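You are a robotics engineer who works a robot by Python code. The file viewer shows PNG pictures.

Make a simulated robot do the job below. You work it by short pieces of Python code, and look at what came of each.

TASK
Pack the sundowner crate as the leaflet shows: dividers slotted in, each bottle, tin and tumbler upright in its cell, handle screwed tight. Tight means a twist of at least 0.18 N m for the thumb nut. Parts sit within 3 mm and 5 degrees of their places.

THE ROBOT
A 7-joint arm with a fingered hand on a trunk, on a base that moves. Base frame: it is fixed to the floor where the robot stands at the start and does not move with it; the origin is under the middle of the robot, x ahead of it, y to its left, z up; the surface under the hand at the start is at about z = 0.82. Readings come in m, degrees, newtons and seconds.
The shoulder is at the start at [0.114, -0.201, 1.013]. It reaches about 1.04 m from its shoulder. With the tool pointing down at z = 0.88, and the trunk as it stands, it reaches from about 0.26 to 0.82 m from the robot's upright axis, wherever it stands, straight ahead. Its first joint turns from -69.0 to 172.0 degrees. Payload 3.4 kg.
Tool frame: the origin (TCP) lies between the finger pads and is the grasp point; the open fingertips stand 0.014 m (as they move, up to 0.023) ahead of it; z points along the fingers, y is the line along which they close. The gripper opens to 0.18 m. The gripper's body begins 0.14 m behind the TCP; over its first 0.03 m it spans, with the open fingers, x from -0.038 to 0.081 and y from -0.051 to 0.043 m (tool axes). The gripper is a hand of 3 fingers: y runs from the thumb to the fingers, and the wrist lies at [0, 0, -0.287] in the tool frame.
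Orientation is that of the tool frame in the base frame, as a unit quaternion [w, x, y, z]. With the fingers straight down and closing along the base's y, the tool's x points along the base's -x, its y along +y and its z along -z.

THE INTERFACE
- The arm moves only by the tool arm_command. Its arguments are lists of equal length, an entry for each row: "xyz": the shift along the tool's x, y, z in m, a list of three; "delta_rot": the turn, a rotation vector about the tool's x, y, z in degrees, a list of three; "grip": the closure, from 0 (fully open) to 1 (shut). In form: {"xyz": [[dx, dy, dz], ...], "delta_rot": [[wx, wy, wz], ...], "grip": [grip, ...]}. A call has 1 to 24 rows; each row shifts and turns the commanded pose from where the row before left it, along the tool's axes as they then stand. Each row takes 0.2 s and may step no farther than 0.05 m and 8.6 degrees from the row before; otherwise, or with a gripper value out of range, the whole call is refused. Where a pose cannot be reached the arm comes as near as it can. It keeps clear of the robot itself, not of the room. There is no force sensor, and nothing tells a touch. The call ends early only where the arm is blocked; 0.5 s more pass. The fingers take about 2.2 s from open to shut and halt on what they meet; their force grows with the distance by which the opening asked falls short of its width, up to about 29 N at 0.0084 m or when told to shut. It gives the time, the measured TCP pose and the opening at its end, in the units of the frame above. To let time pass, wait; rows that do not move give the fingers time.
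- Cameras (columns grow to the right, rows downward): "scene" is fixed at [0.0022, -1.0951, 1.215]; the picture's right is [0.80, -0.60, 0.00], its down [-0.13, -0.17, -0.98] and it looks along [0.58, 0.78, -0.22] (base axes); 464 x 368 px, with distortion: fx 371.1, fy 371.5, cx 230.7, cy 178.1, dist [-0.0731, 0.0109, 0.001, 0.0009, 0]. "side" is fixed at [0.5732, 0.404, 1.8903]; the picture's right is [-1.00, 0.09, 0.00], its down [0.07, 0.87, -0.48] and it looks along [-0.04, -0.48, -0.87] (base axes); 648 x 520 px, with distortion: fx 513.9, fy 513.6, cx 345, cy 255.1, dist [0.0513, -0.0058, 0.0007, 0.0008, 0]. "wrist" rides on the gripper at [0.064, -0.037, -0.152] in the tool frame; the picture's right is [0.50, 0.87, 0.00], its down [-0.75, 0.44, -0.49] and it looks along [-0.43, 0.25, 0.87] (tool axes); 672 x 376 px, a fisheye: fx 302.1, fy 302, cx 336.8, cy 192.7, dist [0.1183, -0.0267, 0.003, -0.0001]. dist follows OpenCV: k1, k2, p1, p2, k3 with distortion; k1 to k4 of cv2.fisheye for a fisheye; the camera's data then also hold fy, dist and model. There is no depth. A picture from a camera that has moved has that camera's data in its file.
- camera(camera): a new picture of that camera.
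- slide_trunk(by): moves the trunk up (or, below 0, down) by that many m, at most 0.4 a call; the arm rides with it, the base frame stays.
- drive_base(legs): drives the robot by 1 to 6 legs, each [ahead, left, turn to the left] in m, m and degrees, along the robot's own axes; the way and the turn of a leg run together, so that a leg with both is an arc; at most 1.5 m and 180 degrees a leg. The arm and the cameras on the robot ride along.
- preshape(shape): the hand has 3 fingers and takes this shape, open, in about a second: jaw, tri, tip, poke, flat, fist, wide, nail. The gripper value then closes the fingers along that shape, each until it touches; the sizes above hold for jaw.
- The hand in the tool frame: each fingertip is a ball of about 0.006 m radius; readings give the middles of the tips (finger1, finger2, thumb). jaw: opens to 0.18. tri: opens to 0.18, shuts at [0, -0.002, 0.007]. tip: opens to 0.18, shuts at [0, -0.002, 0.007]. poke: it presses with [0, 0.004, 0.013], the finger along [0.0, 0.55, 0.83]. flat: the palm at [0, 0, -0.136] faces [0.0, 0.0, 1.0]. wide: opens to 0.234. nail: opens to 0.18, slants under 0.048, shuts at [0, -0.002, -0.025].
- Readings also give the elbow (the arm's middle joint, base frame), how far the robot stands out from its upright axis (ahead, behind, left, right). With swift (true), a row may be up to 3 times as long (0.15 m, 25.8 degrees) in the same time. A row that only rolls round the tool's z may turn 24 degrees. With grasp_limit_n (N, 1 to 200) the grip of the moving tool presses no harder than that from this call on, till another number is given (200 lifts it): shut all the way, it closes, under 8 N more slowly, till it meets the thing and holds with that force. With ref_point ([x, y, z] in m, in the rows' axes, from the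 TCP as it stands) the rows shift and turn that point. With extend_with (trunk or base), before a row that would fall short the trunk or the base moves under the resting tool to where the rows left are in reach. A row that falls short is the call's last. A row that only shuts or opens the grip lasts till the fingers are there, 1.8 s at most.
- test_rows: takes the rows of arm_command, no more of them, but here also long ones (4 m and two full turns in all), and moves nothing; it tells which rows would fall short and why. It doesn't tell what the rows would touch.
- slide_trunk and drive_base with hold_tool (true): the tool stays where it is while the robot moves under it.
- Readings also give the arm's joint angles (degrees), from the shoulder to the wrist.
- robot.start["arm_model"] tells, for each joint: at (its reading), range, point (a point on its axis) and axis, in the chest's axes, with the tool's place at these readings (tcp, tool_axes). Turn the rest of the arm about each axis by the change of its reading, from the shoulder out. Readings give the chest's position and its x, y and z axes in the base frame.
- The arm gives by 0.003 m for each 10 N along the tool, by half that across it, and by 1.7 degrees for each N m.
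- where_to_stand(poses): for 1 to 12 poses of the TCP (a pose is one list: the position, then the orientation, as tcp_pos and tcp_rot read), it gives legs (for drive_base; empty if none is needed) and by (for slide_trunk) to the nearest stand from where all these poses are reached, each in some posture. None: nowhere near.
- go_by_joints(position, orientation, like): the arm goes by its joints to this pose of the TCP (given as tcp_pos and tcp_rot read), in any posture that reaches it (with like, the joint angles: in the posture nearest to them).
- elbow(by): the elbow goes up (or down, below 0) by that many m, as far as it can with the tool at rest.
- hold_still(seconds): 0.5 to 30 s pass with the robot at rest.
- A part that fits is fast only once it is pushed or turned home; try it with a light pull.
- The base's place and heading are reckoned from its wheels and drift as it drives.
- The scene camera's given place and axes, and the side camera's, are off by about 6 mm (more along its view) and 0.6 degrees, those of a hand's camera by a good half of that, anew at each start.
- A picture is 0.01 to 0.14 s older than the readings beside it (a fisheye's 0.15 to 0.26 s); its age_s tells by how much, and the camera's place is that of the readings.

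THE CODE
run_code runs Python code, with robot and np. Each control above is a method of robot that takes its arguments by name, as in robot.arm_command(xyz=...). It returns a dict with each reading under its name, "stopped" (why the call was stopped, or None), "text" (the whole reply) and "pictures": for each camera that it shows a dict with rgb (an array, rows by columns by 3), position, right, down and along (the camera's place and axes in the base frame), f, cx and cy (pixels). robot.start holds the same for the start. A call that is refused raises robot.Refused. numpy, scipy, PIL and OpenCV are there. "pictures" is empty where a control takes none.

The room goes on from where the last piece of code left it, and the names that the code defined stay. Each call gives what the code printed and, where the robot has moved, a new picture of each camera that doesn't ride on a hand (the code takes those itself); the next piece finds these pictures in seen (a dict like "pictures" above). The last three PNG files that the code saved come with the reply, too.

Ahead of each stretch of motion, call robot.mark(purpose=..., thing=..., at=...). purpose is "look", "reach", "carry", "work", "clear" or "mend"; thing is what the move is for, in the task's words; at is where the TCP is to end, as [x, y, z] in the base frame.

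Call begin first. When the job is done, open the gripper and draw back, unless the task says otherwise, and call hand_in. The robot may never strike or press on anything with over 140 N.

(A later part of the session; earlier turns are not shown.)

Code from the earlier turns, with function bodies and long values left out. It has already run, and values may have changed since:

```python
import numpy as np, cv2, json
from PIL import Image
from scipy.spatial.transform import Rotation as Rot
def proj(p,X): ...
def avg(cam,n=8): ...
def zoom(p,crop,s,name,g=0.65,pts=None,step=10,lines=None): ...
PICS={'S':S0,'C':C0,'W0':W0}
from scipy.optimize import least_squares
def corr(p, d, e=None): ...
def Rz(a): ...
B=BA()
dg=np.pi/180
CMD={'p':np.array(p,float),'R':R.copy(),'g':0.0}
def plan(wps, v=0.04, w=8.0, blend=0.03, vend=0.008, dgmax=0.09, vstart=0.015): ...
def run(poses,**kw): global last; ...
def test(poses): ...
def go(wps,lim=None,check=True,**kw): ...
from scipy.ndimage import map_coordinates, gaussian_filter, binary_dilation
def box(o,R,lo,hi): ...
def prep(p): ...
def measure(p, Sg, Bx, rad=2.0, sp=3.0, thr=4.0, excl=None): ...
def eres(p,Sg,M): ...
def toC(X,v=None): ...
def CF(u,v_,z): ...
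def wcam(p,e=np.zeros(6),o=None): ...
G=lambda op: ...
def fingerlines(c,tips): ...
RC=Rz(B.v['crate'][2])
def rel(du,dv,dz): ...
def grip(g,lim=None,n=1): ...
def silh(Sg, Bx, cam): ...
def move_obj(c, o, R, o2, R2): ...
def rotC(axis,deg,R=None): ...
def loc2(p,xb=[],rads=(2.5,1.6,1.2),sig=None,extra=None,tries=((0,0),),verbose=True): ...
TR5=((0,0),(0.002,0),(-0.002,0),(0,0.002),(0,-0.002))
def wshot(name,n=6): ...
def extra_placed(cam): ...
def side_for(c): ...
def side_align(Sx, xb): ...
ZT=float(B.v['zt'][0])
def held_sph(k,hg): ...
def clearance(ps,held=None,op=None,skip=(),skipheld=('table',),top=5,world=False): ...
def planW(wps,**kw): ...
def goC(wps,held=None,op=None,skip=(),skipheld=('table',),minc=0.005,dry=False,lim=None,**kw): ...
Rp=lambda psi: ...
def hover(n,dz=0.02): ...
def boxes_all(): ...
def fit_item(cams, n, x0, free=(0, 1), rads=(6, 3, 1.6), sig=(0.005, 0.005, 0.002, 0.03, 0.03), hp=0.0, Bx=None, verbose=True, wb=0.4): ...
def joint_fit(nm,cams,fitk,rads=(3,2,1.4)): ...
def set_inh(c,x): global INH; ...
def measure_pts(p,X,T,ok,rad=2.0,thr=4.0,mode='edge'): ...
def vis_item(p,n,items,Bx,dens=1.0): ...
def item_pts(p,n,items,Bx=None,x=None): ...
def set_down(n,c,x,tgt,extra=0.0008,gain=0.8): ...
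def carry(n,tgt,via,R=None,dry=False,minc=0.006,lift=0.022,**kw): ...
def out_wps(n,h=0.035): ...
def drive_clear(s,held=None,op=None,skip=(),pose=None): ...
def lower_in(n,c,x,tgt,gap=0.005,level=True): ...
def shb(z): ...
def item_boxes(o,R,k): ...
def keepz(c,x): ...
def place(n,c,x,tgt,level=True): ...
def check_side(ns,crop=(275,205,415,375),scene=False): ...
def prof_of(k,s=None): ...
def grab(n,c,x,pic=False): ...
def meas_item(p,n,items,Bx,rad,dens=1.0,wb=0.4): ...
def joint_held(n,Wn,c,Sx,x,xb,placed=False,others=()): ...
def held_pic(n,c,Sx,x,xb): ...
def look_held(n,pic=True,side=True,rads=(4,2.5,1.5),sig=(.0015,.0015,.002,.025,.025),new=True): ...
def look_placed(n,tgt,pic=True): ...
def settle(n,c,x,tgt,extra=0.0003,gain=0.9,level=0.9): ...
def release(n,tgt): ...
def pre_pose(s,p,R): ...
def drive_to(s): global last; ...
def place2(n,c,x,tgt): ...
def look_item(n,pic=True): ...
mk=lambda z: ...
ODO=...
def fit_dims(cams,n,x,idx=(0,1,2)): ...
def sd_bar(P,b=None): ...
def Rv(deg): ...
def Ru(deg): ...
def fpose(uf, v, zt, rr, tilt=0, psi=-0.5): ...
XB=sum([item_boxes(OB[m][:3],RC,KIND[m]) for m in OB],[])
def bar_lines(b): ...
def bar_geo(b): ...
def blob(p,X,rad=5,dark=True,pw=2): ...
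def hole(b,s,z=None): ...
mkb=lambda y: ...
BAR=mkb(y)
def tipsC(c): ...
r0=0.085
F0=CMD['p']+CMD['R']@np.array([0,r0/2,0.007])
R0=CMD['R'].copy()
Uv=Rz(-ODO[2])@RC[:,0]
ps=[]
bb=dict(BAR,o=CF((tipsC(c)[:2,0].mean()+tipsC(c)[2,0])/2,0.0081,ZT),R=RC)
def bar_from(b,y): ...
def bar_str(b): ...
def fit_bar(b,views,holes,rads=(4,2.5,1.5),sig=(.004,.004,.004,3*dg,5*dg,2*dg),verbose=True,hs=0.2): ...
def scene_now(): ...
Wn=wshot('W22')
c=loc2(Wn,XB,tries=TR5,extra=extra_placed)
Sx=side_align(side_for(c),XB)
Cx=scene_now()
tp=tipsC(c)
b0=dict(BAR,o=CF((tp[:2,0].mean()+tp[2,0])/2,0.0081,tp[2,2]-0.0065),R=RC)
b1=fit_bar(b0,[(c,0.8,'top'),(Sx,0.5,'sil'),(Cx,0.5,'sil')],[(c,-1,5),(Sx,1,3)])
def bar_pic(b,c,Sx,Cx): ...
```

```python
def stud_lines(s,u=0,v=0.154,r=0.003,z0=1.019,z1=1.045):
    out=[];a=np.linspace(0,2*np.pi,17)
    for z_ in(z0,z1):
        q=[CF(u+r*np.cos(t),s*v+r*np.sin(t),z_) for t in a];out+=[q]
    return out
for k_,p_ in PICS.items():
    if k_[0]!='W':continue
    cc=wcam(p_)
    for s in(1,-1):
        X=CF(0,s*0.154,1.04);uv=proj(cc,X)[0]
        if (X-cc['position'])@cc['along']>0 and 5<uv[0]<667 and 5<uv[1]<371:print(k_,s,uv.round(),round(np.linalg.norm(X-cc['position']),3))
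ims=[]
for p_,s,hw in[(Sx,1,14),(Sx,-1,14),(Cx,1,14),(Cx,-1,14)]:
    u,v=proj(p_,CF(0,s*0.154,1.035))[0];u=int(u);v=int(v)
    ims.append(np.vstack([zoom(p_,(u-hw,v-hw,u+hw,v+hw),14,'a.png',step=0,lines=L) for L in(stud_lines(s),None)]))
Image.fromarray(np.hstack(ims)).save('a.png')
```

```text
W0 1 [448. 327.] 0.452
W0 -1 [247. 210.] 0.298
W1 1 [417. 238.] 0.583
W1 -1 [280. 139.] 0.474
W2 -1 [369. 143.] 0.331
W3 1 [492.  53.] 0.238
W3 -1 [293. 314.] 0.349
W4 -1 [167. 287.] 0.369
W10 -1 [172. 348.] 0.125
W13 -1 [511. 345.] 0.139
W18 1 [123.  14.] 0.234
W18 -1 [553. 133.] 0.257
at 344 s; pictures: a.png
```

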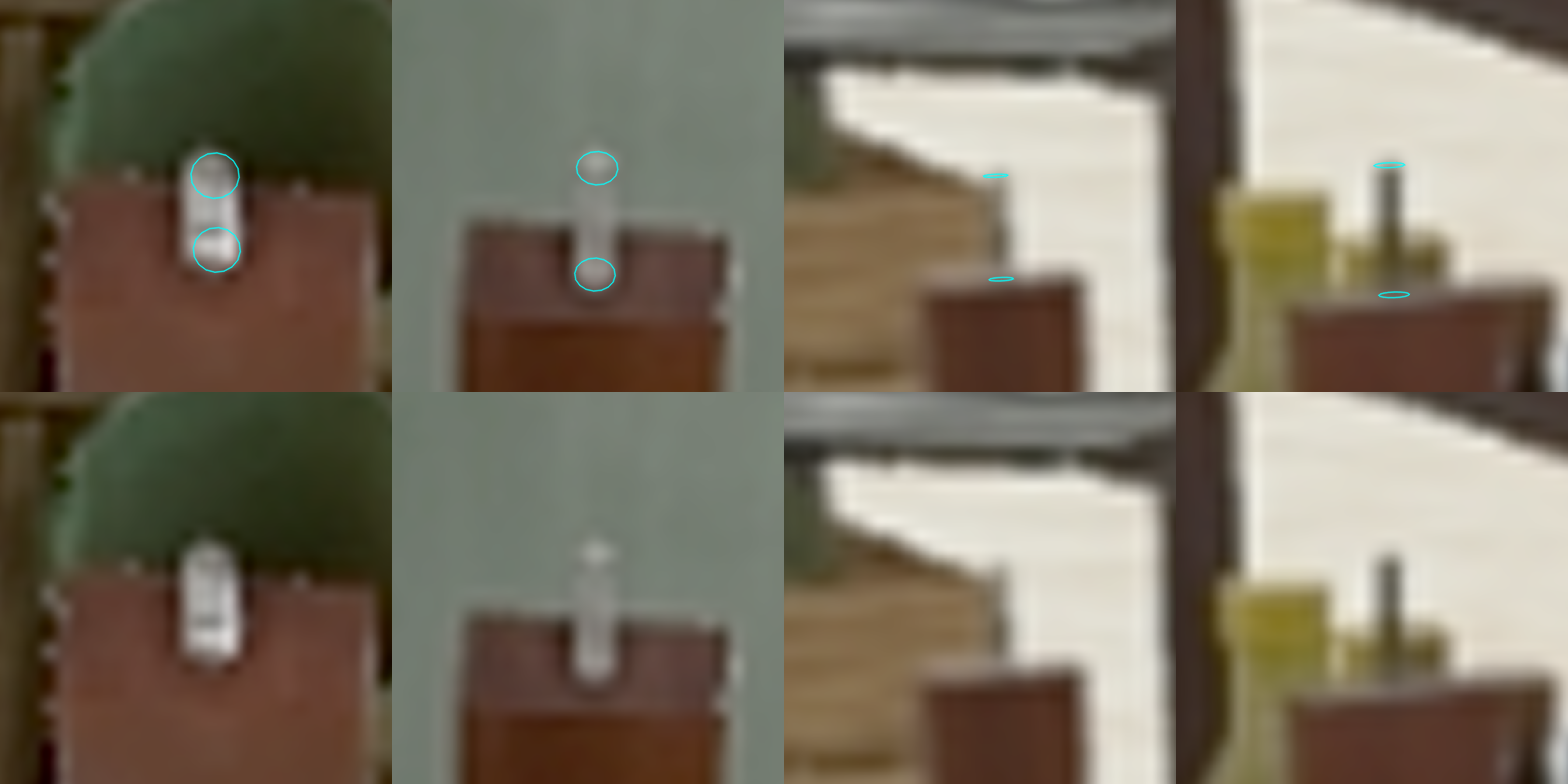

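```python
ims=[]
for k_,s in[('W10',-1),('W13',-1),('W18',-1)]:
    cc=wcam(PICS[k_]);u,v=proj(cc,CF(0,s*0.154,1.036))[0];u=int(u);v=int(v);hw=45 if k_!='W18' else 25
    ims.append(cv2.resize(zoom(cc,(u-hw,v-hw,u+hw,v+hw),6,'a.png',step=0),(540,540)))
Image.fromarray(np.hstack(ims)).save('a.png')
```

```text
at 344 s; pictures: a.png
```

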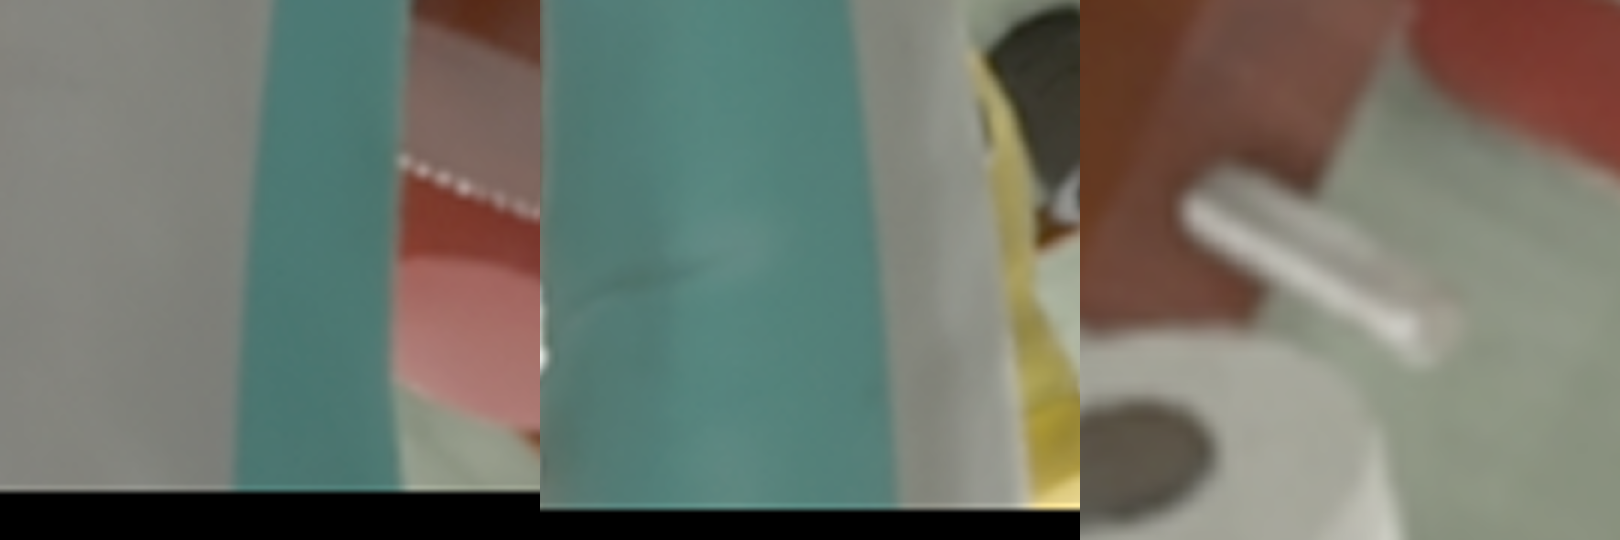

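```python
b1=dict(b1,R=Ru(0.3)@b1['R'])   # scene camera shows the right end a little lower than the fit
def bar_hand(c,b):return (c['R'].T@(b['o']-c['tcp']),c['R'].T@b['R'])
INB=bar_hand(c,b1);print(INB[0])
def bar_sph(INB):
    return np.array([np.r_[INB[0]+INB[1]@[a,t,0.006],0.0065] for a in(-0.008,0.008) for t in np.linspace(-0.162,0.162,45)])
def bar_to(c,b,o2,R2=None):return move_obj(c,b['o'],b['R'],o2,RC if R2 is None else R2)
t0=toC(b1['o'])
p1,R1=bar_to(c,b1,CF(t0[0],0.005,1.028));p2,R2=bar_to(c,b1,CF(-0.030,0,1.034))
ps=plan([(p1,R1,None,0.03),(p2,R2,None,0.03)],vstart=0.008,vend=0.005,blend=0.045)
print(test(ps)[:30]);m=clearance(ps,bar_sph(INB),0.04)
assert m>0.008
run(ps)
def look_bar(name='W22',holes=None,pic=True):
    global Wn,Sx,Cx
    Wn=wshot(name);c=loc2(Wn,XB+bar_geo(dict(BAR,o=wcam(Wn)['tcp']+wcam(Wn)['R']@INB[0],R=wcam(Wn)['R']@INB[1]))[1],tries=TR5,extra=extra_placed)
    b0=dict(BAR,o=c['tcp']+c['R']@INB[0],R=c['R']@INB[1]);Sx=side_align(side_for(c),XB+bar_geo(b0)[1]);Cx=scene_now();print('by hand:',bar_str(b0))
    b=fit_bar(b0,[(c,0.8,'top'),(Sx,0.5,'sil'),(Cx,0.5,'sil')],[(c,-1,5),(Sx,1,3)] if holes is None else holes(c,Sx),rads=(2.5,1.5,1.3))
    if pic:bar_pic(b,c,Sx,Cx)
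    return c,b
c,b=look_bar()
zoom(c,(150,0,520,376),2.8,'b.png',step=0,lines=bar_lines(b)+stud_lines(-1))
```

```text
[ 0.001  -0.009   0.0129]
every row is in reach
fingerti
12 rows; clearance mm: [('load-stud', 12, 'row11'), ('hand-crate', 14, 'row0'), ('load-post', 14, 'row11'), ('hand-brL', 22, 'row0'), ('hand-black', 27, 'row0')]
t 346.6 tcp [0.5175, -0.0718, 1.0476] err mm [-0.6 -2.6  0.8] deg [-0.17  0.16  0.16] open 0.0316 q [100.0, 29.9, -83.9, 73.4, -84.4, 102.3, -120.0] stopped None
loc n 356 score 212 rms 0.43 e(crate) mm [ 0.1 -0.9  0.1] deg [ 0.07  0.31 -0.17]
side nudge mm [-0.1  0. ] 0.07 341
by hand: o [-0.0296  0.0008  1.0346] pitch(u) 0.02 roll(v) 0.54 yaw 0.23 holes(bottom) R [-0.029  -0.1526  1.0345] L [-0.0302  0.1542  1.0346]
o [-0.0284  0.0031  1.0379] pitch(u) 1.38 roll(v) -2.00 yaw 0.91 holes(bottom) R [-0.0259 -0.1502  1.0342] L [-0.0309  0.1565  1.0415] [(334, 0.44), (78, 0.38), (10, 0.37)] [[0.19, -0.03], [0.78, 0.04]]
at 347 s; pictures: scene, side, a.png, b.png
```

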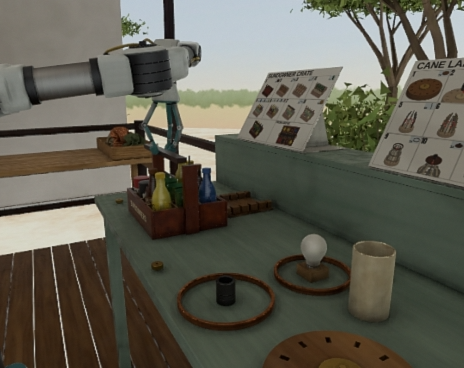

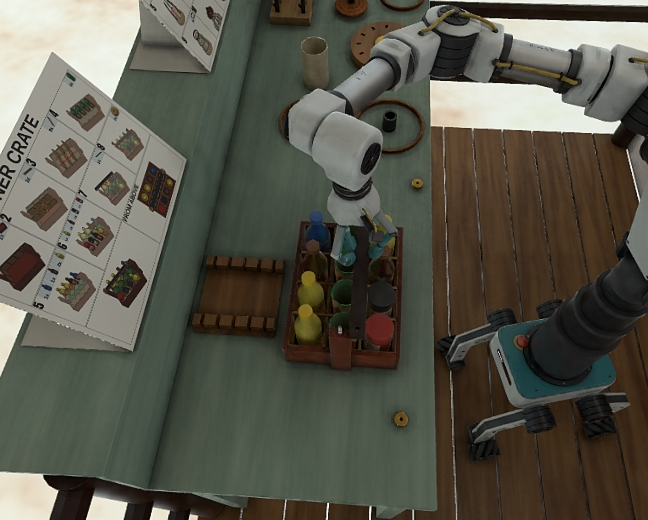

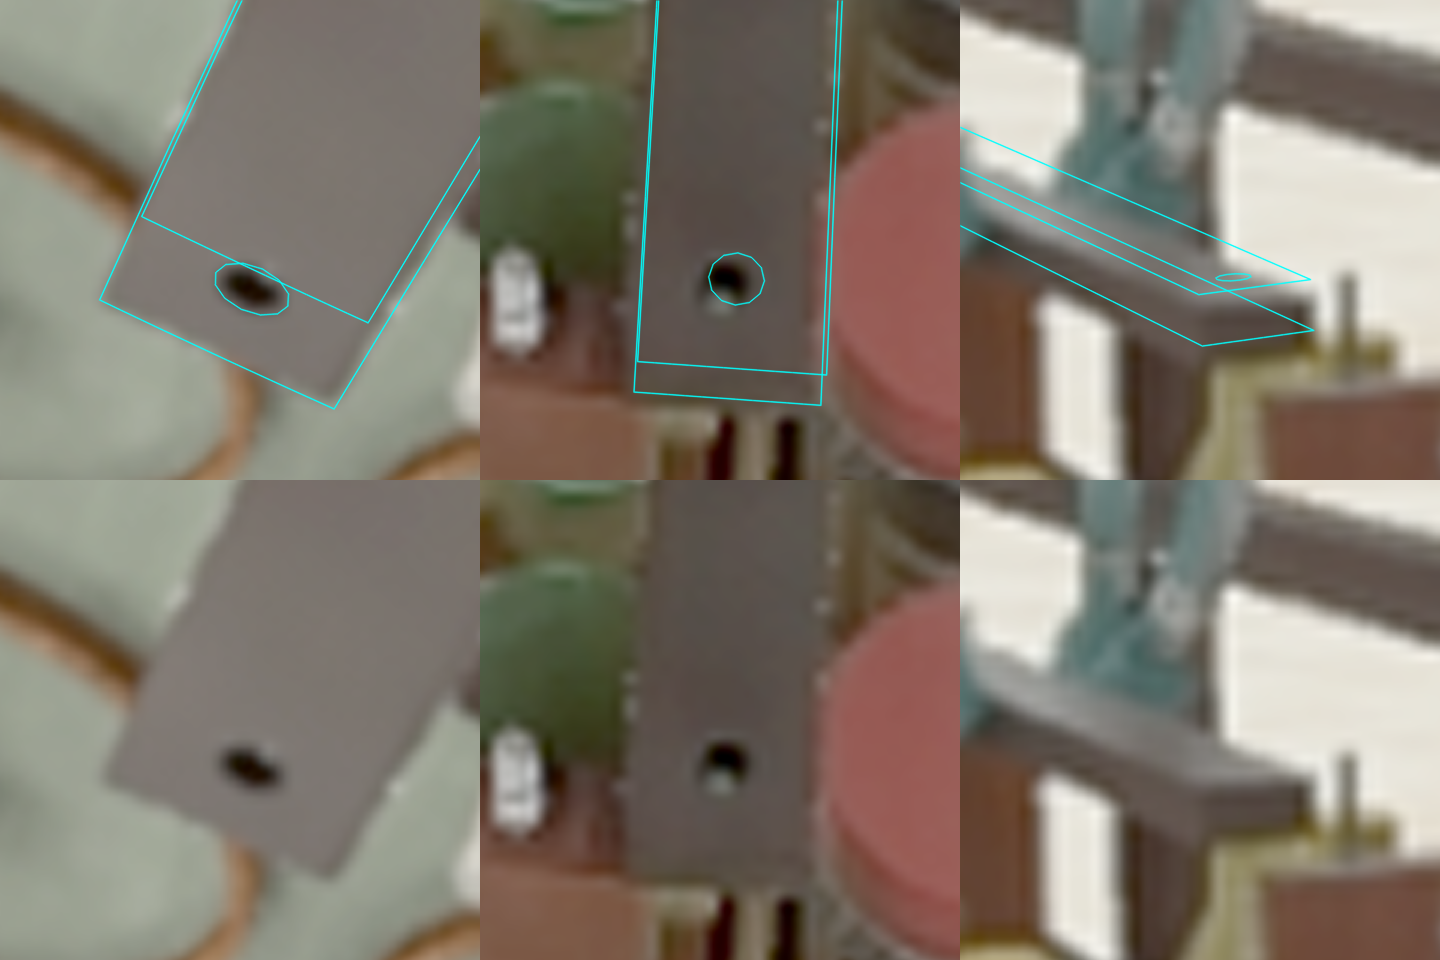

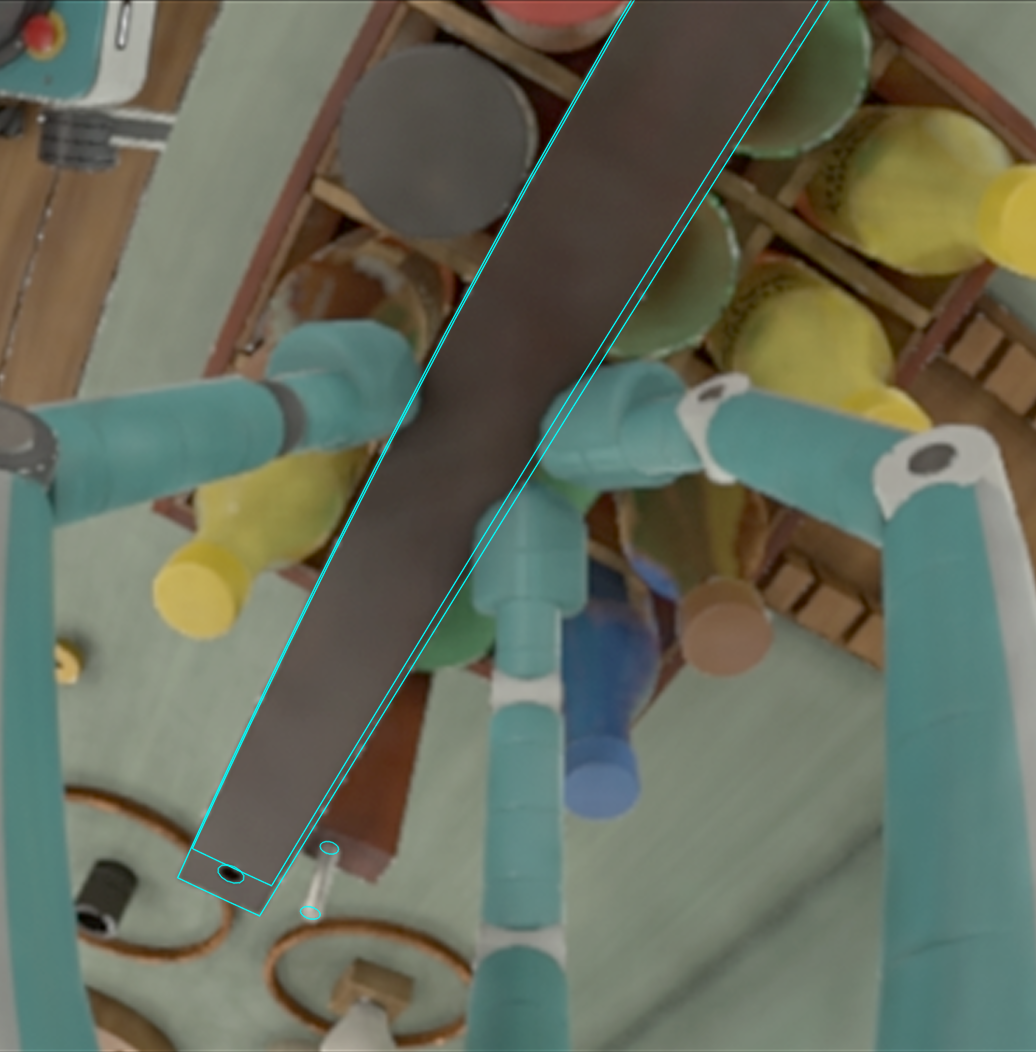

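```python
h0=blob(c,hole(b,-1),5)
for i in range(3):
    W_=prep(wcam(wshot('Wt',4),c['e']));print((blob(W_,hole(b,-1),5)-h0).round(2))
r=robot.camera(camera='wrist');print(r['text'][:900])
u,v=proj(Cx,b['o'])[0];u=int(u);v=int(v)
Image.fromarray(np.vstack([zoom(Cx,(u-45,v-28,u+45,v+22),16,'a.png',step=0,lines=L) for L in(bar_lines(b)+stud_lines(1)+stud_lines(-1),None)])).save('a.png')
u,v=proj(c,hole(b,-1))[0];u=int(u);v=int(v)
Image.fromarray(np.hstack([zoom(c,(u-25,v-30,u+65,v+30),9,'b.png',step=0,lines=L) for L in(bar_lines(b)+stud_lines(-1),None)])).save('b.png')
```

```text
[ 0.01 -0.  ]
[ 0.01 -0.  ]
[ 0.01 -0.  ]
taken
at 347 s; pictures: a.png, b.png
```

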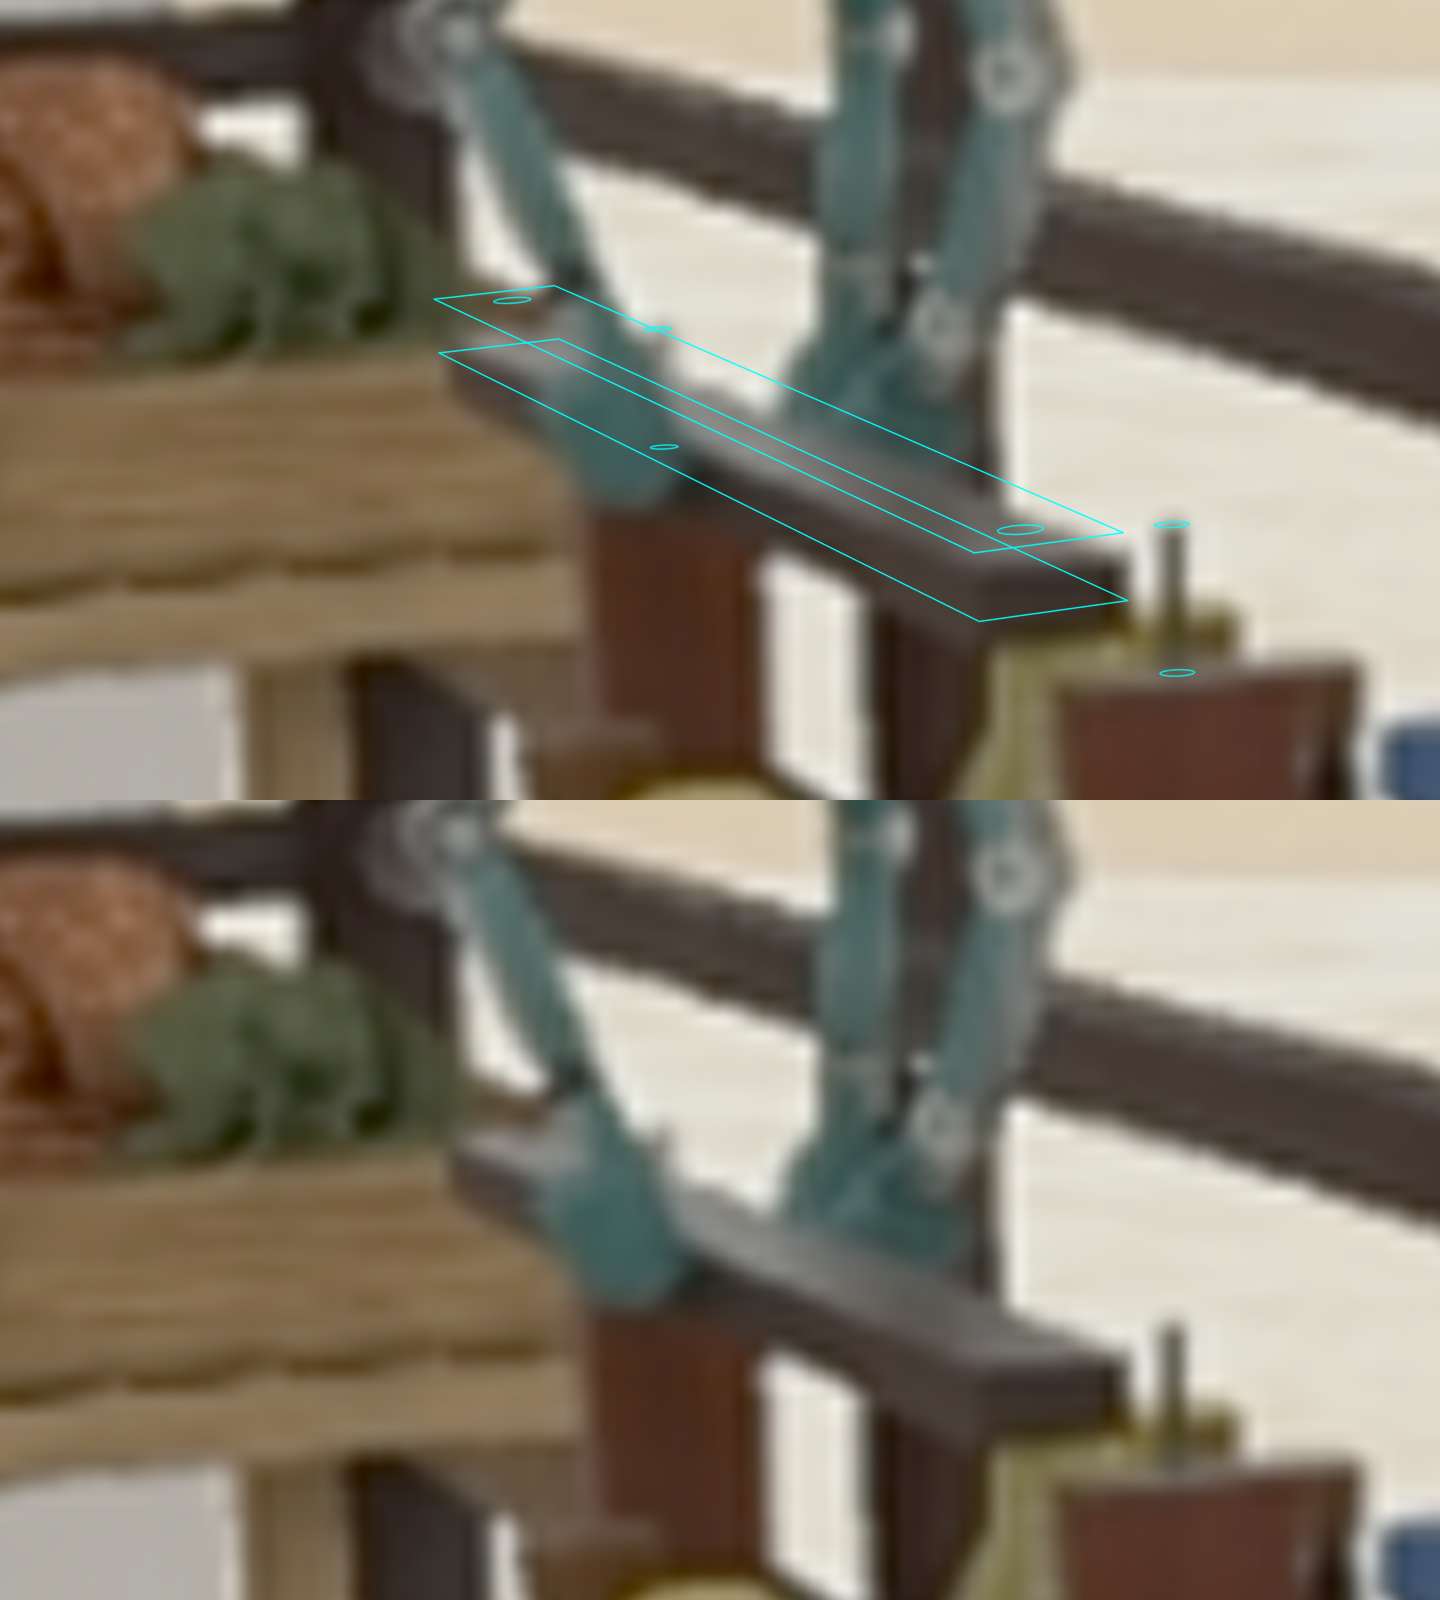

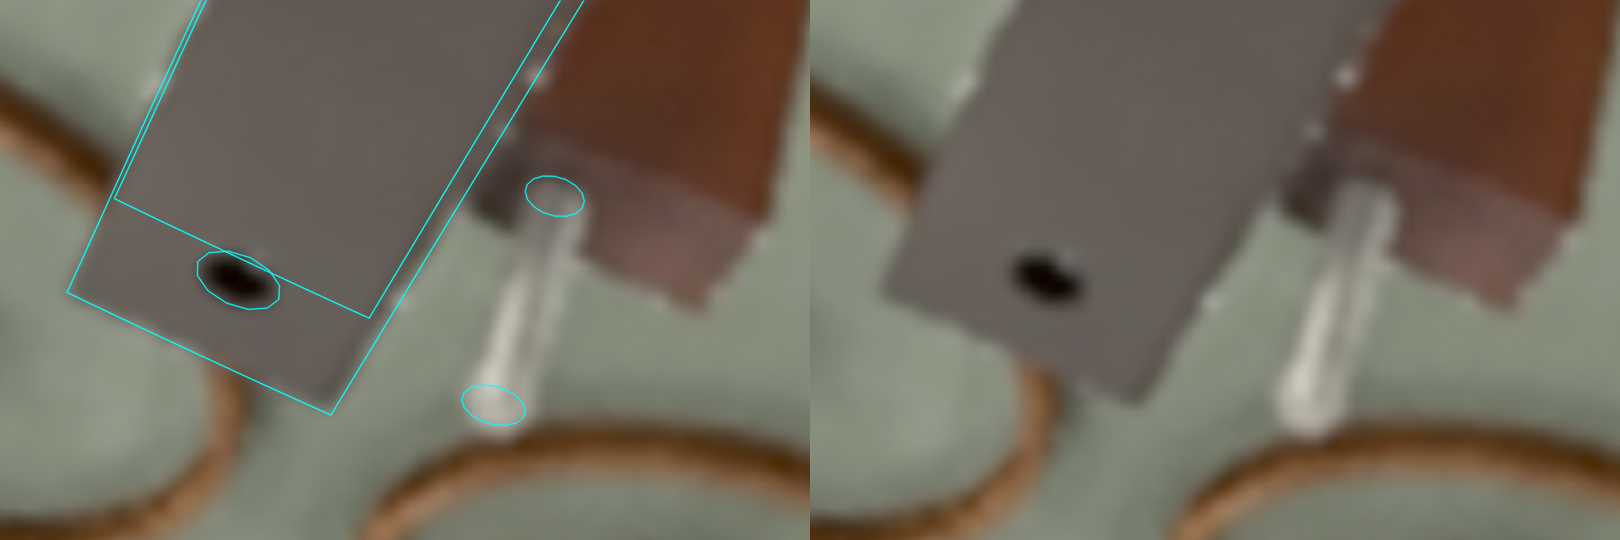

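```python
def mask_fingers(P,c,wd):
    M=P['mask'].astype(np.uint8) if 'mask' in P else np.zeros(P['rgb'].shape[:2],np.uint8)
    for L in fingerlines(c,c['tips']):
        X=np.concatenate([np.linspace(L[i],L[i+1],10) for i in range(3)])
        for (u,v_),k in zip(proj(P,X),range(30)):cv2.circle(M,(int(round(u)),int(round(v_))),wd+1 if k>22 else wd,1,-1)
    P['mask']=M>0;return P
def post_segs(s,cam,withstud=True):
    pw,p0,p1,ph=0.0195,0.1453,0.1626,1.019;Sg=[];bx=[box(CF(0,0,0),RC,[-pw,s*p0,0.9],[pw,s*p1,ph])]
    for t in(1,-1):
        Sg+=[(CF(t*pw,s*p,ph-0.04),CF(t*pw,s*p,ph-0.002),'e',None) for p in(p0,p1)]+[(CF(t*pw,s*p0,ph),CF(t*pw,s*p1,ph),'e',None)]
    Sg+=[(CF(-pw+.002,s*p,ph),CF(pw-.002,s*p,ph),'e',None) for p in(p0,p1)]
    Sg=silh(Sg,bx,cam)
    d=CF(0,s*0.1537,1.03)-cam;n=np.cross(d,[0,0,1]);n/=np.linalg.norm(n)
    if withstud:Sg+=[(CF(0,s*0.1537,1.021)+t*n*0.003,CF(0,s*0.1537,1.043)+t*n*0.003,'e',None) for t in(1,-1)]*2
    return Sg
def post_off(P,s,occ,rad=1.5):
    Sg=post_segs(s,P['position']);o=np.zeros(2)
    for it in range(2):
        Q=dict(P,cx=P['cx']+o[0],cy=P['cy']+o[1]);M=measure(Q,Sg,occ,rad,sp=1.0)
        o=least_squares(lambda o:np.r_[eres(dict(P,cx=P['cx']+o[0],cy=P['cy']+o[1]),Sg,M)/0.3,o/1.0],o,loss='soft_l1').x
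    return o,len(M),eres(dict(P,cx=P['cx']+o[0],cy=P['cy']+o[1]),Sg,M).std()
Cx=mask_fingers(Cx,c,4)
b2=dict(b,o=CF(-0.0285,0.0005,1.0315),R=RC@Rz(0.9*dg))
for nm,P,s in[('wrist',c,-1),('side',Sx,1),('scene',Cx,-1),('scene',Cx,1)]:print(nm,s,post_off(P,s,bar_geo(b2)[1]))
b3=fit_bar(b2,[(c,0.4,'sil'),(Sx,0.5,'sil'),(Cx,1.5,'sil')],[(c,-1,5),(Sx,1,3)],rads=(2.5,1.5,1.3),sig=(.004,.004,.001,0.5*dg,3*dg,2*dg))
u,v=proj(Cx,b['o'])[0];u=int(u);v=int(v)
zoom(Cx,(u-25,v-18,u+45,v+22),20,'b.png',step=0,lines=bar_lines(b3)+stud_lines(1)+stud_lines(-1));bar_pic(b3,c,Sx,Cx)
```

```text
wrist -1 (array([ 0.6745, -0.2352]), 148, np.float64(0.44643400848089687))
side 1 (array([-0.5403, -0.2543]), 56, np.float64(0.4606644236461603))
scene -1 (array([0.0368, 1.1974]), 67, np.float64(0.35673467206113346))
scene 1 (array([ 0.4514, -0.131 ]), 14, np.float64(0.5042916176744993))
o [-0.0287 -0.0005  1.0324] pitch(u) 0.31 roll(v) 0.42 yaw 0.91 holes(bottom) R [-0.0263 -0.1539  1.0316] L [-0.0311  0.1528  1.0333] [(411, 0.45), (76, 0.38), (11, 0.41)] [[0.03, -0.19], [0.65, -0.1]]
at 347 s; pictures: b.png, a.png
```

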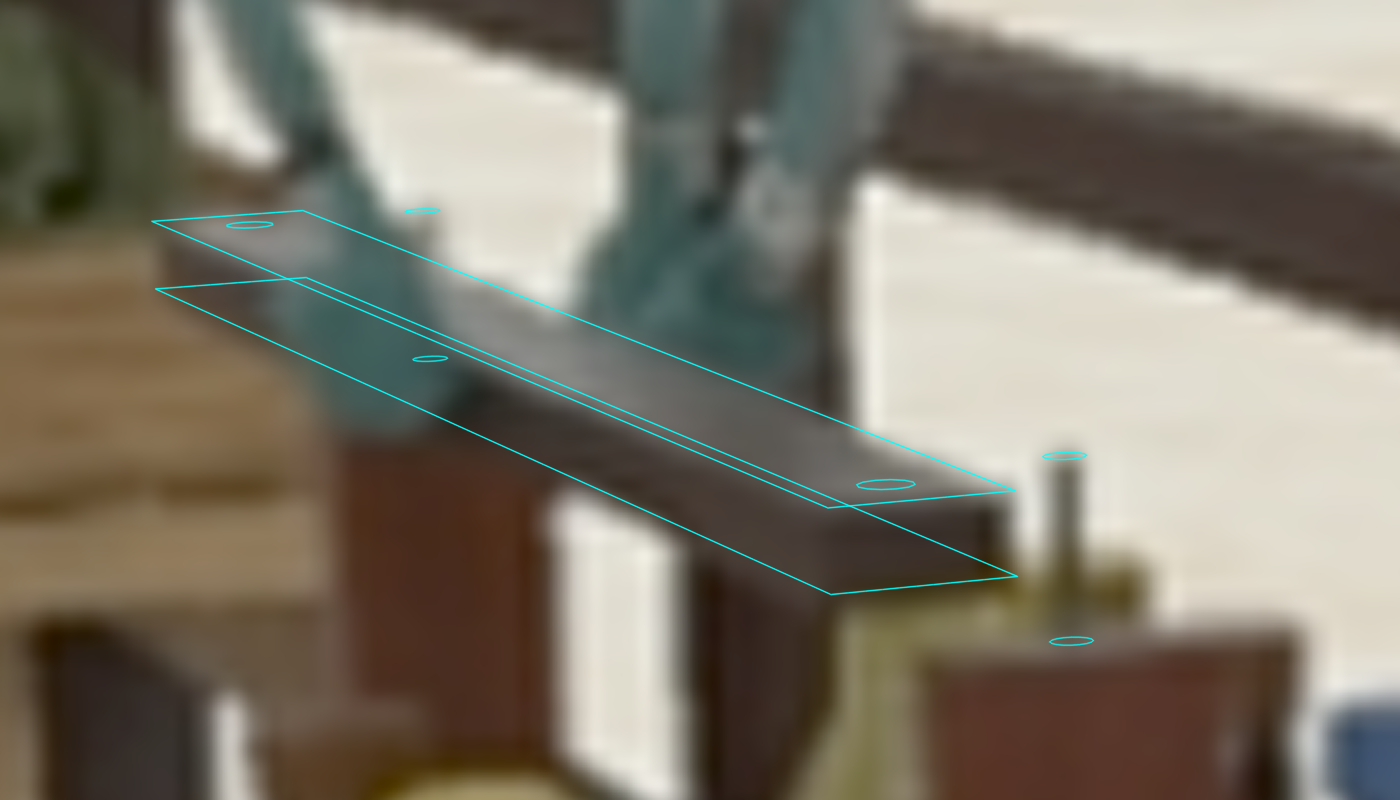

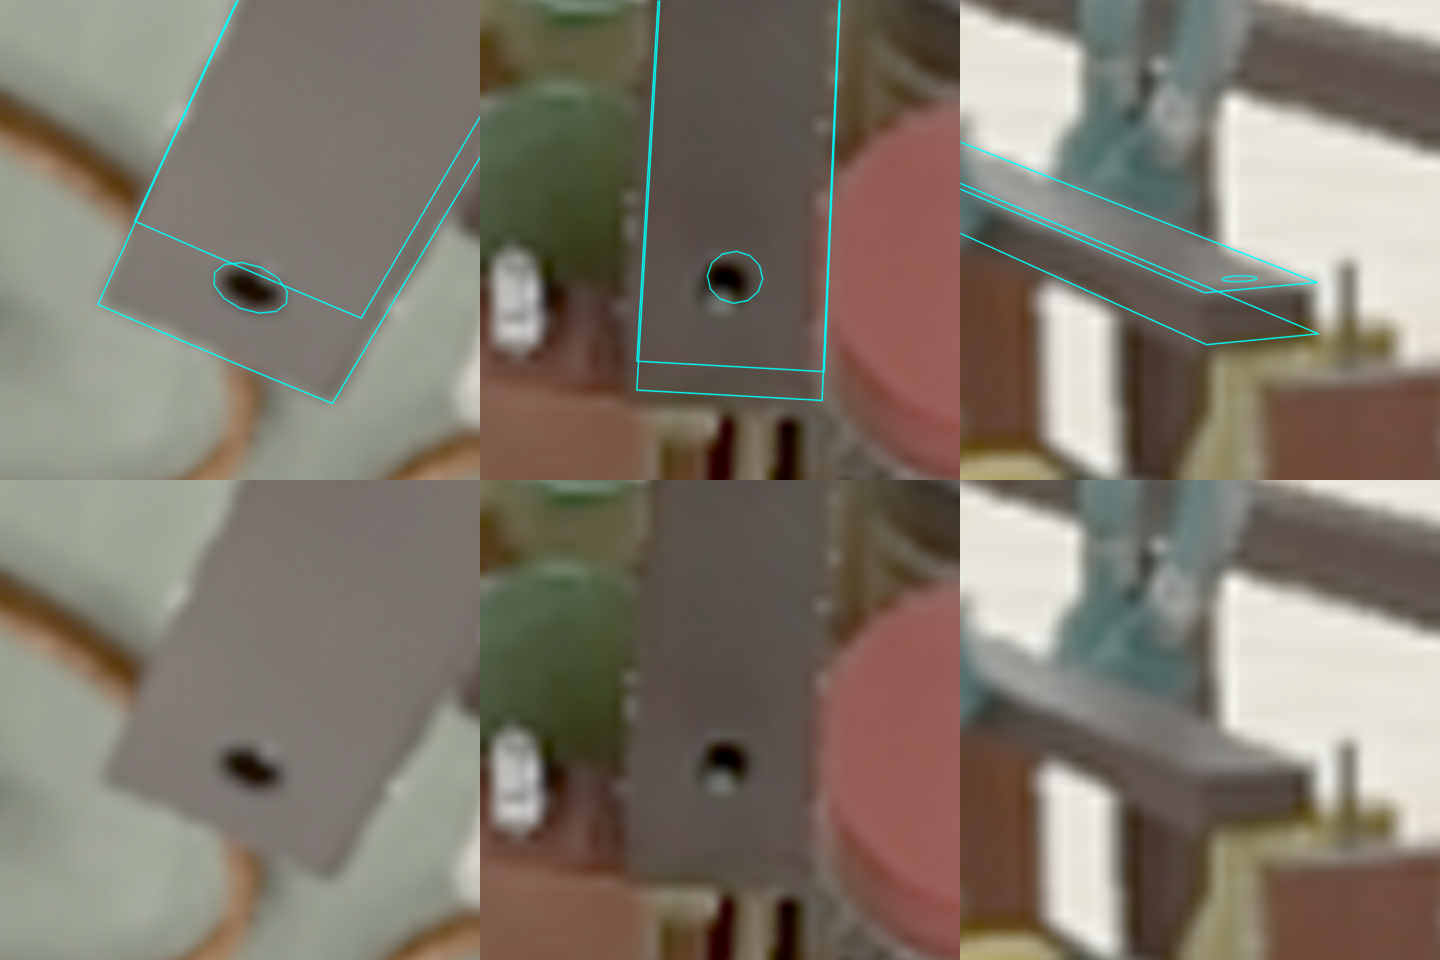

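```python
def circ(P,X,r):
    d=X-P['position'];d/=np.linalg.norm(d);a=np.cross(d,[0,0,1.]);a/=np.linalg.norm(a);b_=np.cross(d,a)
    return [X+r*(a*np.cos(t)+b_*np.sin(t)) for t in np.linspace(0,2*np.pi,17)]
tw=c['tcp']+c['tips']@c['R'].T;print(tipsC(c).round(4),c['tips'],toC(c['tcp']))
pl=[[CF(t*0.0195,s*p,1.019),CF(t*0.0195,s*p,0.98)] for t in(1,-1) for s in (1,-1) for p in(0.1453,0.1626)]+[[CF(-.0195,s*.1453,1.019),CF(.0195,s*.1453,1.019),CF(.0195,s*.1626,1.019),CF(-.0195,s*.1626,1.019),CF(-.0195,s*.1453,1.019)] for s in(1,-1)]
zoom(Cx,(u-25,v-30,u+45,v+22),20,'b.png',step=0,lines=[circ(Cx,t,0.0063) for t in tw]+list(fingerlines(c,c['tips']))+pl+stud_lines(1)+stud_lines(-1))
```

```text
[[-0.011   0.0076  1.0422]
 [-0.0116 -0.0081  1.0425]
 [-0.0466  0.0003  1.0421]] [[ 0.0078  0.0091  0.0042]
 [-0.0079  0.0085  0.0039]
 [ 0.0004 -0.0264  0.0064]] [-0.0199 -0.0002  1.0469]
at 347 s; pictures: b.png
```

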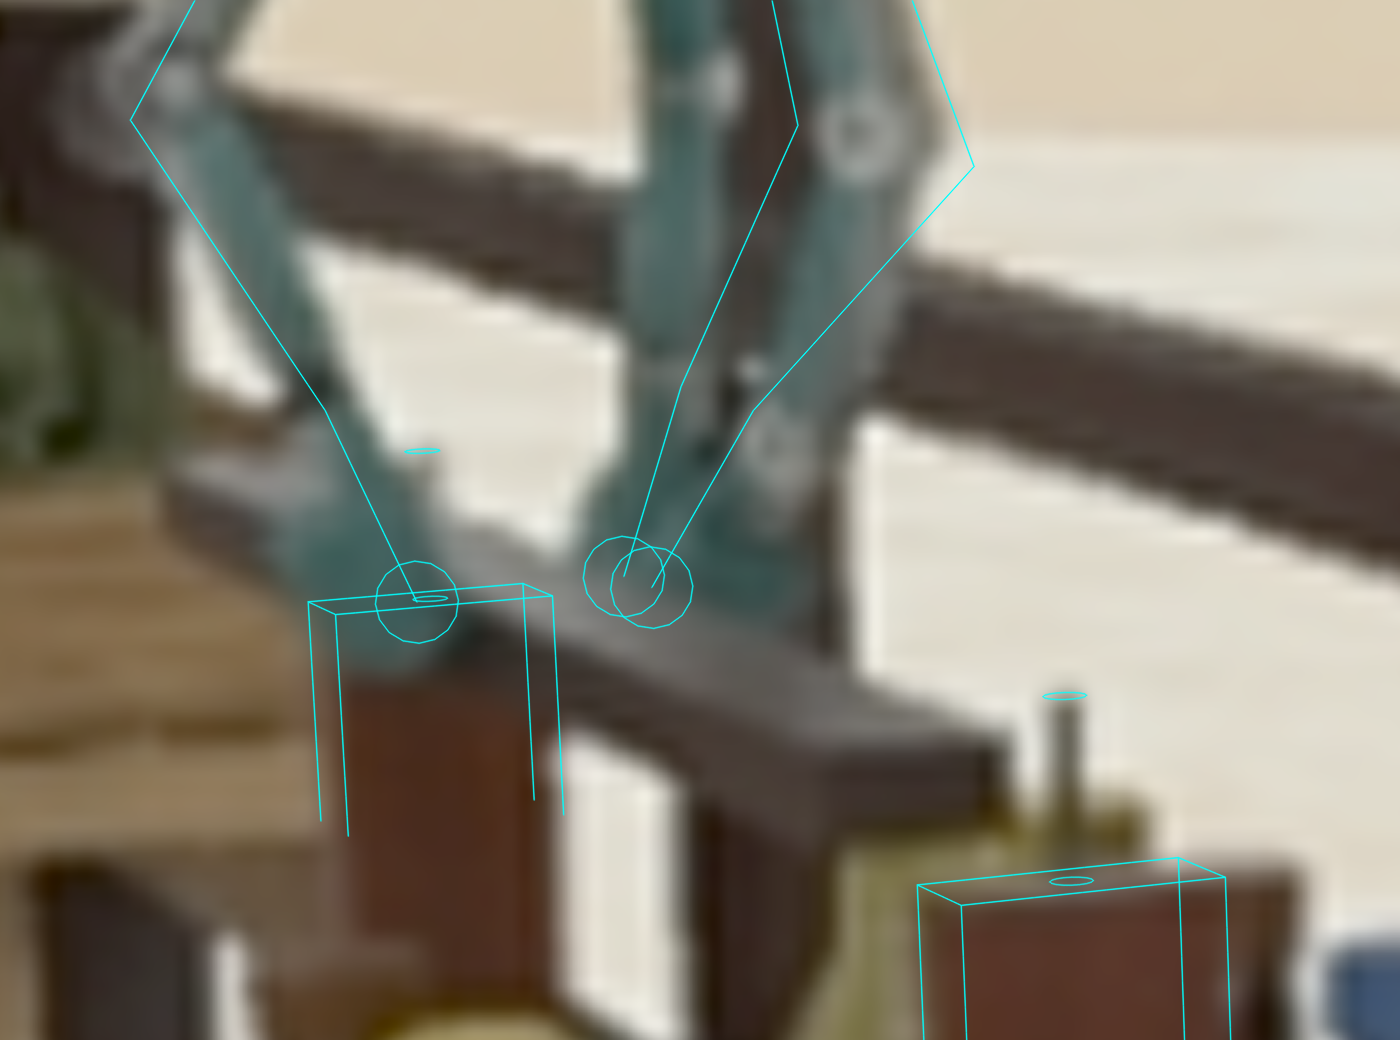

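```python
ST=0.1537;BAR['H']=0.1537
oS=post_off(Sx,1,bar_geo(b3)[1])[0]
# stud alone in the side picture: centre line and both ends
def prof(P,X0,X1,n):
    uv=proj(P,np.linspace(X0,X1,n));return map_coordinates(P['lab'].mean(-1),[uv[:,1],uv[:,0]],order=3)
us=np.linspace(-0.009,0.009,37)
for z_ in(1.022,1.027,1.032,1.037,1.042):
    g=prof(Sx,CF(-0.009,ST,z_),CF(0.009,ST,z_),37);w_=np.clip(g-(g.max()+g.min())/2,0,None);m=np.where(w_>0)[0];print(z_,'u mid',round((us[m[0]]+us[m[-1]])/2*1e3,2),'centroid',round((w_*us).sum()/w_.sum()*1e3,2),'width',round((us[m[-1]]-us[m[0]])*1e3,1))
vs=np.linspace(-0.016,0.016,65);g=prof(Sx,CF(0.0005,ST-0.016,1.0325),CF(0.0005,ST+0.016,1.0325),65);print(np.c_[vs*1e3,g].round(1).tolist())
```

```text
1.022 u mid 0.75 centroid 0.61 width 6.5
1.027 u mid 0.75 centroid 0.87 width 6.5
1.032 u mid 0.75 centroid 0.89 width 6.5
1.037 u mid 0.75 centroid 0.81 width 6.5
1.042 u mid 1.0 centroid 1.14 width 6.0
[[-16.0, 31.8], [-15.5, 31.4], [-15.0, 30.9], [-14.5, 30.5], [-14.0, 30.2], [-13.5, 30.0], [-13.0, 29.8], [-12.5, 29.7], [-12.0, 29.5], [-11.5, 29.3], [-11.0, 28.9], [-10.5, 28.4], [-10.0, 27.7], [-9.5, 27.4], [-9.0, 28.9], [-8.5, 33.6], [-8.0, 42.8], [-7.5, 56.0], [-7.0, 70.3], [-6.5, 82.7], [-6.0, 90.6], [-5.5, 94.3], [-5.0, 96.1], [-4.5, 98.5], [-4.0, 103.6], [-3.5, 110.9], [-3.0, 119.1], [-2.5, 126.9], [-2.0, 133.3], [-1.5, 138.1], [-1.0, 141.4], [-0.5, 143.5], [0.0, 144.4], [0.5, 143.5], [1.0, 140.0], [1.5, 133.3], [2.0, 125.4], [2.5, 119.8], [3.0, 120.1], [3.5, 128.7], [4.0, 141.3], [4.5, 152.2], [5.0, 155.4], [5.5, 148.4], [6.0, 134.3], [6.5, 116.9], [7.0, 99.7], [7.5, 84.6], [8.0, 71.7], [8.5, 61.2], [9.0, 53.4], [9.5, 48.0], [10.0, 44.7], [10.5, 42.9], [11.0, 42.2], [11.5, 42.4], [12.0, 43.6], [12.5, 45.8], [13.0, 48.9], [13.5, 52.3], [14.0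, 55.5], [14.5, 58.0], [15.0, 59.7], [15.5, 60.6], [16.0, 61.0]]
at 347 s; pictures: none, as the robot has not moved
```

```python
SXG={k:Sx[k] for k in Sx if k not in('rgb','lab','mask')};SXG['cx']-=0.53;SXG['cy']-=0.22
def side_local():
    P=prep(corr(avg('side'),B.v['dS']));return dict(SXG,rgb=P['rgb'],lab=P['lab'],mask=P['mask'])
def scene_local(c):
    P=mask_fingers(scene_now(),c,4);P['cx']+=0.05;P['cy']+=0.25;return P
def end_segs(b,s,ln=0.06):
    W,L,T=b['W']/2,b['L']/2,b['T'];f=lambda *a:b['o']+b['R']@np.array(a,float);Sg=[];m=0.002
    for z_ in (0,T):
        for t in(1,-1):Sg+=[(f(t*W,s*(L-ln),z_),f(t*W,s*(L-m),z_),'e',None)]
        Sg+=[(f(-W+m,s*L,z_),f(W-m,s*L,z_),'e',None)]
    return Sg
OW=np.array([0.67,-0.24])
def meas_bar(b0=None,pic=True,sig=(.0015,.001,.0008,0.8*dg,0.7*dg,1.0*dg),useL=True,useR=True,new=True):
    global Wn,SL,CL,cL
    if new:Wn=wshot('W23')
    c0=wcam(Wn);c=loc2(Wn,XB+bar_geo(dict(BAR,o=c0['tcp']+c0['R']@INB[0],R=c0['R']@INB[1]))[1],tries=TR5,extra=extra_placed)
    bh=dict(BAR,o=c['tcp']+c['R']@INB[0],R=c['R']@INB[1]);b=bh if b0 is None else b0;SL=side_local();CL=scene_local(c);print('by hand:',bar_str(bh))
    cL=dict(c,cx=c['cx']+OW[0],cy=c['cy']+OW[1]);o,n_,sd=post_off(cL,-1,bar_geo(b)[1]);print('post offset',(o+OW).round(2),n_,round(sd,2));cL['cx']+=o[0]*0.8;cL['cy']+=o[1]*0.4
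    y=np.zeros(6)
    for rad in(2.5,1.6,1.3):
        bb=bar_from(b,y);Bx=bar_geo(bb)[1];D=[]
        for P,s,w_,ln in[(cL,-1,0.5,0.05),(SL,1,0.6,0.05),(CL,-1,0.6,0.08)]:
            Sg=end_segs(bb,s,ln);ss=silh(Sg,Bx,P['position']);idx=[i for i,t in enumerate(Sg) if any(t[0] is q[0] for q in ss)]
            D.append((P,s,ln,idx,measure(P,ss,[],rad if P is cL else min(rad*0.6,1.3),sp=1.5),w_))
        hl=lambda bb:hole(bb,1)-RC[:,1]*0.0008
        hp=[(cL,lambda bb:hole(bb,-1),blob(cL,hole(bb,-1),6))]*useR+[(SL,hl,blob(SL,hl(bb),3))]*useL
        def f(y):
            bb=bar_from(b,y)
            return np.concatenate([eres(P,[end_segs(bb,s,ln)[i] for i in idx],M)*w_ for P,s,ln,idx,M,w_ in D]+[(proj(P,g(bb))[0]-uv)/0.2 for P,g,uv in hp]+[y/np.array(sig)])
        y=least_squares(f,y,x_scale=0.01,loss='soft_l1').x
    bb=bar_from(b,y);print('fit    :',bar_str(bb),[(len(M),round(float(eres(P,[end_segs(bb,s,ln)[i] for i in idx],M).std()),2)) for P,s,ln,idx,M,w_ in D],[(proj(P,g(bb))[0]-uv).round(2).tolist() for P,g,uv in hp])
    print('hole - stud mm: R',((toC(hole(bb,-1,0))-[0,-ST,1.046])*1e3).round(2),'L',((toC(hole(bb,1,0))-[0,ST,1.046])*1e3).round(2))
    if pic:bar_pic(bb,cL,SL,CL)
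    return c,bb
c,b=meas_bar(dict(b3,o=CF(-0.0285,0.0005,1.032),R=RC@Rz(0.9*dg)),new=True)
```

```text
loc n 352 score 212 rms 0.43 e(crate) mm [ 0.1 -0.9  0.1] deg [ 0.06  0.31 -0.17]
by hand: o [-0.0296  0.0009  1.0346] pitch(u) 0.00 roll(v) 0.53 yaw 0.23 holes(bottom) R [-0.029  -0.1528  1.0346] L [-0.0302  0.1546  1.0346]
post offset [ 0.67 -0.23] 148 0.45
fit    : o [-0.0286  0.0001  1.0322] pitch(u) -0.21 roll(v) -0.09 yaw 0.74 holes(bottom) R [-0.0266 -0.1533  1.0327] L [-0.0306  0.1535  1.0316] [(87, 0.34), (58, 0.32), (8, 0.2)] [[0.05, -0.07], [-0.13, -0.0]]
hole - stud mm: R [-26.63   0.41 -13.28] L [-30.6  -0.2 -14.4]
at 347 s; pictures: a.png
```

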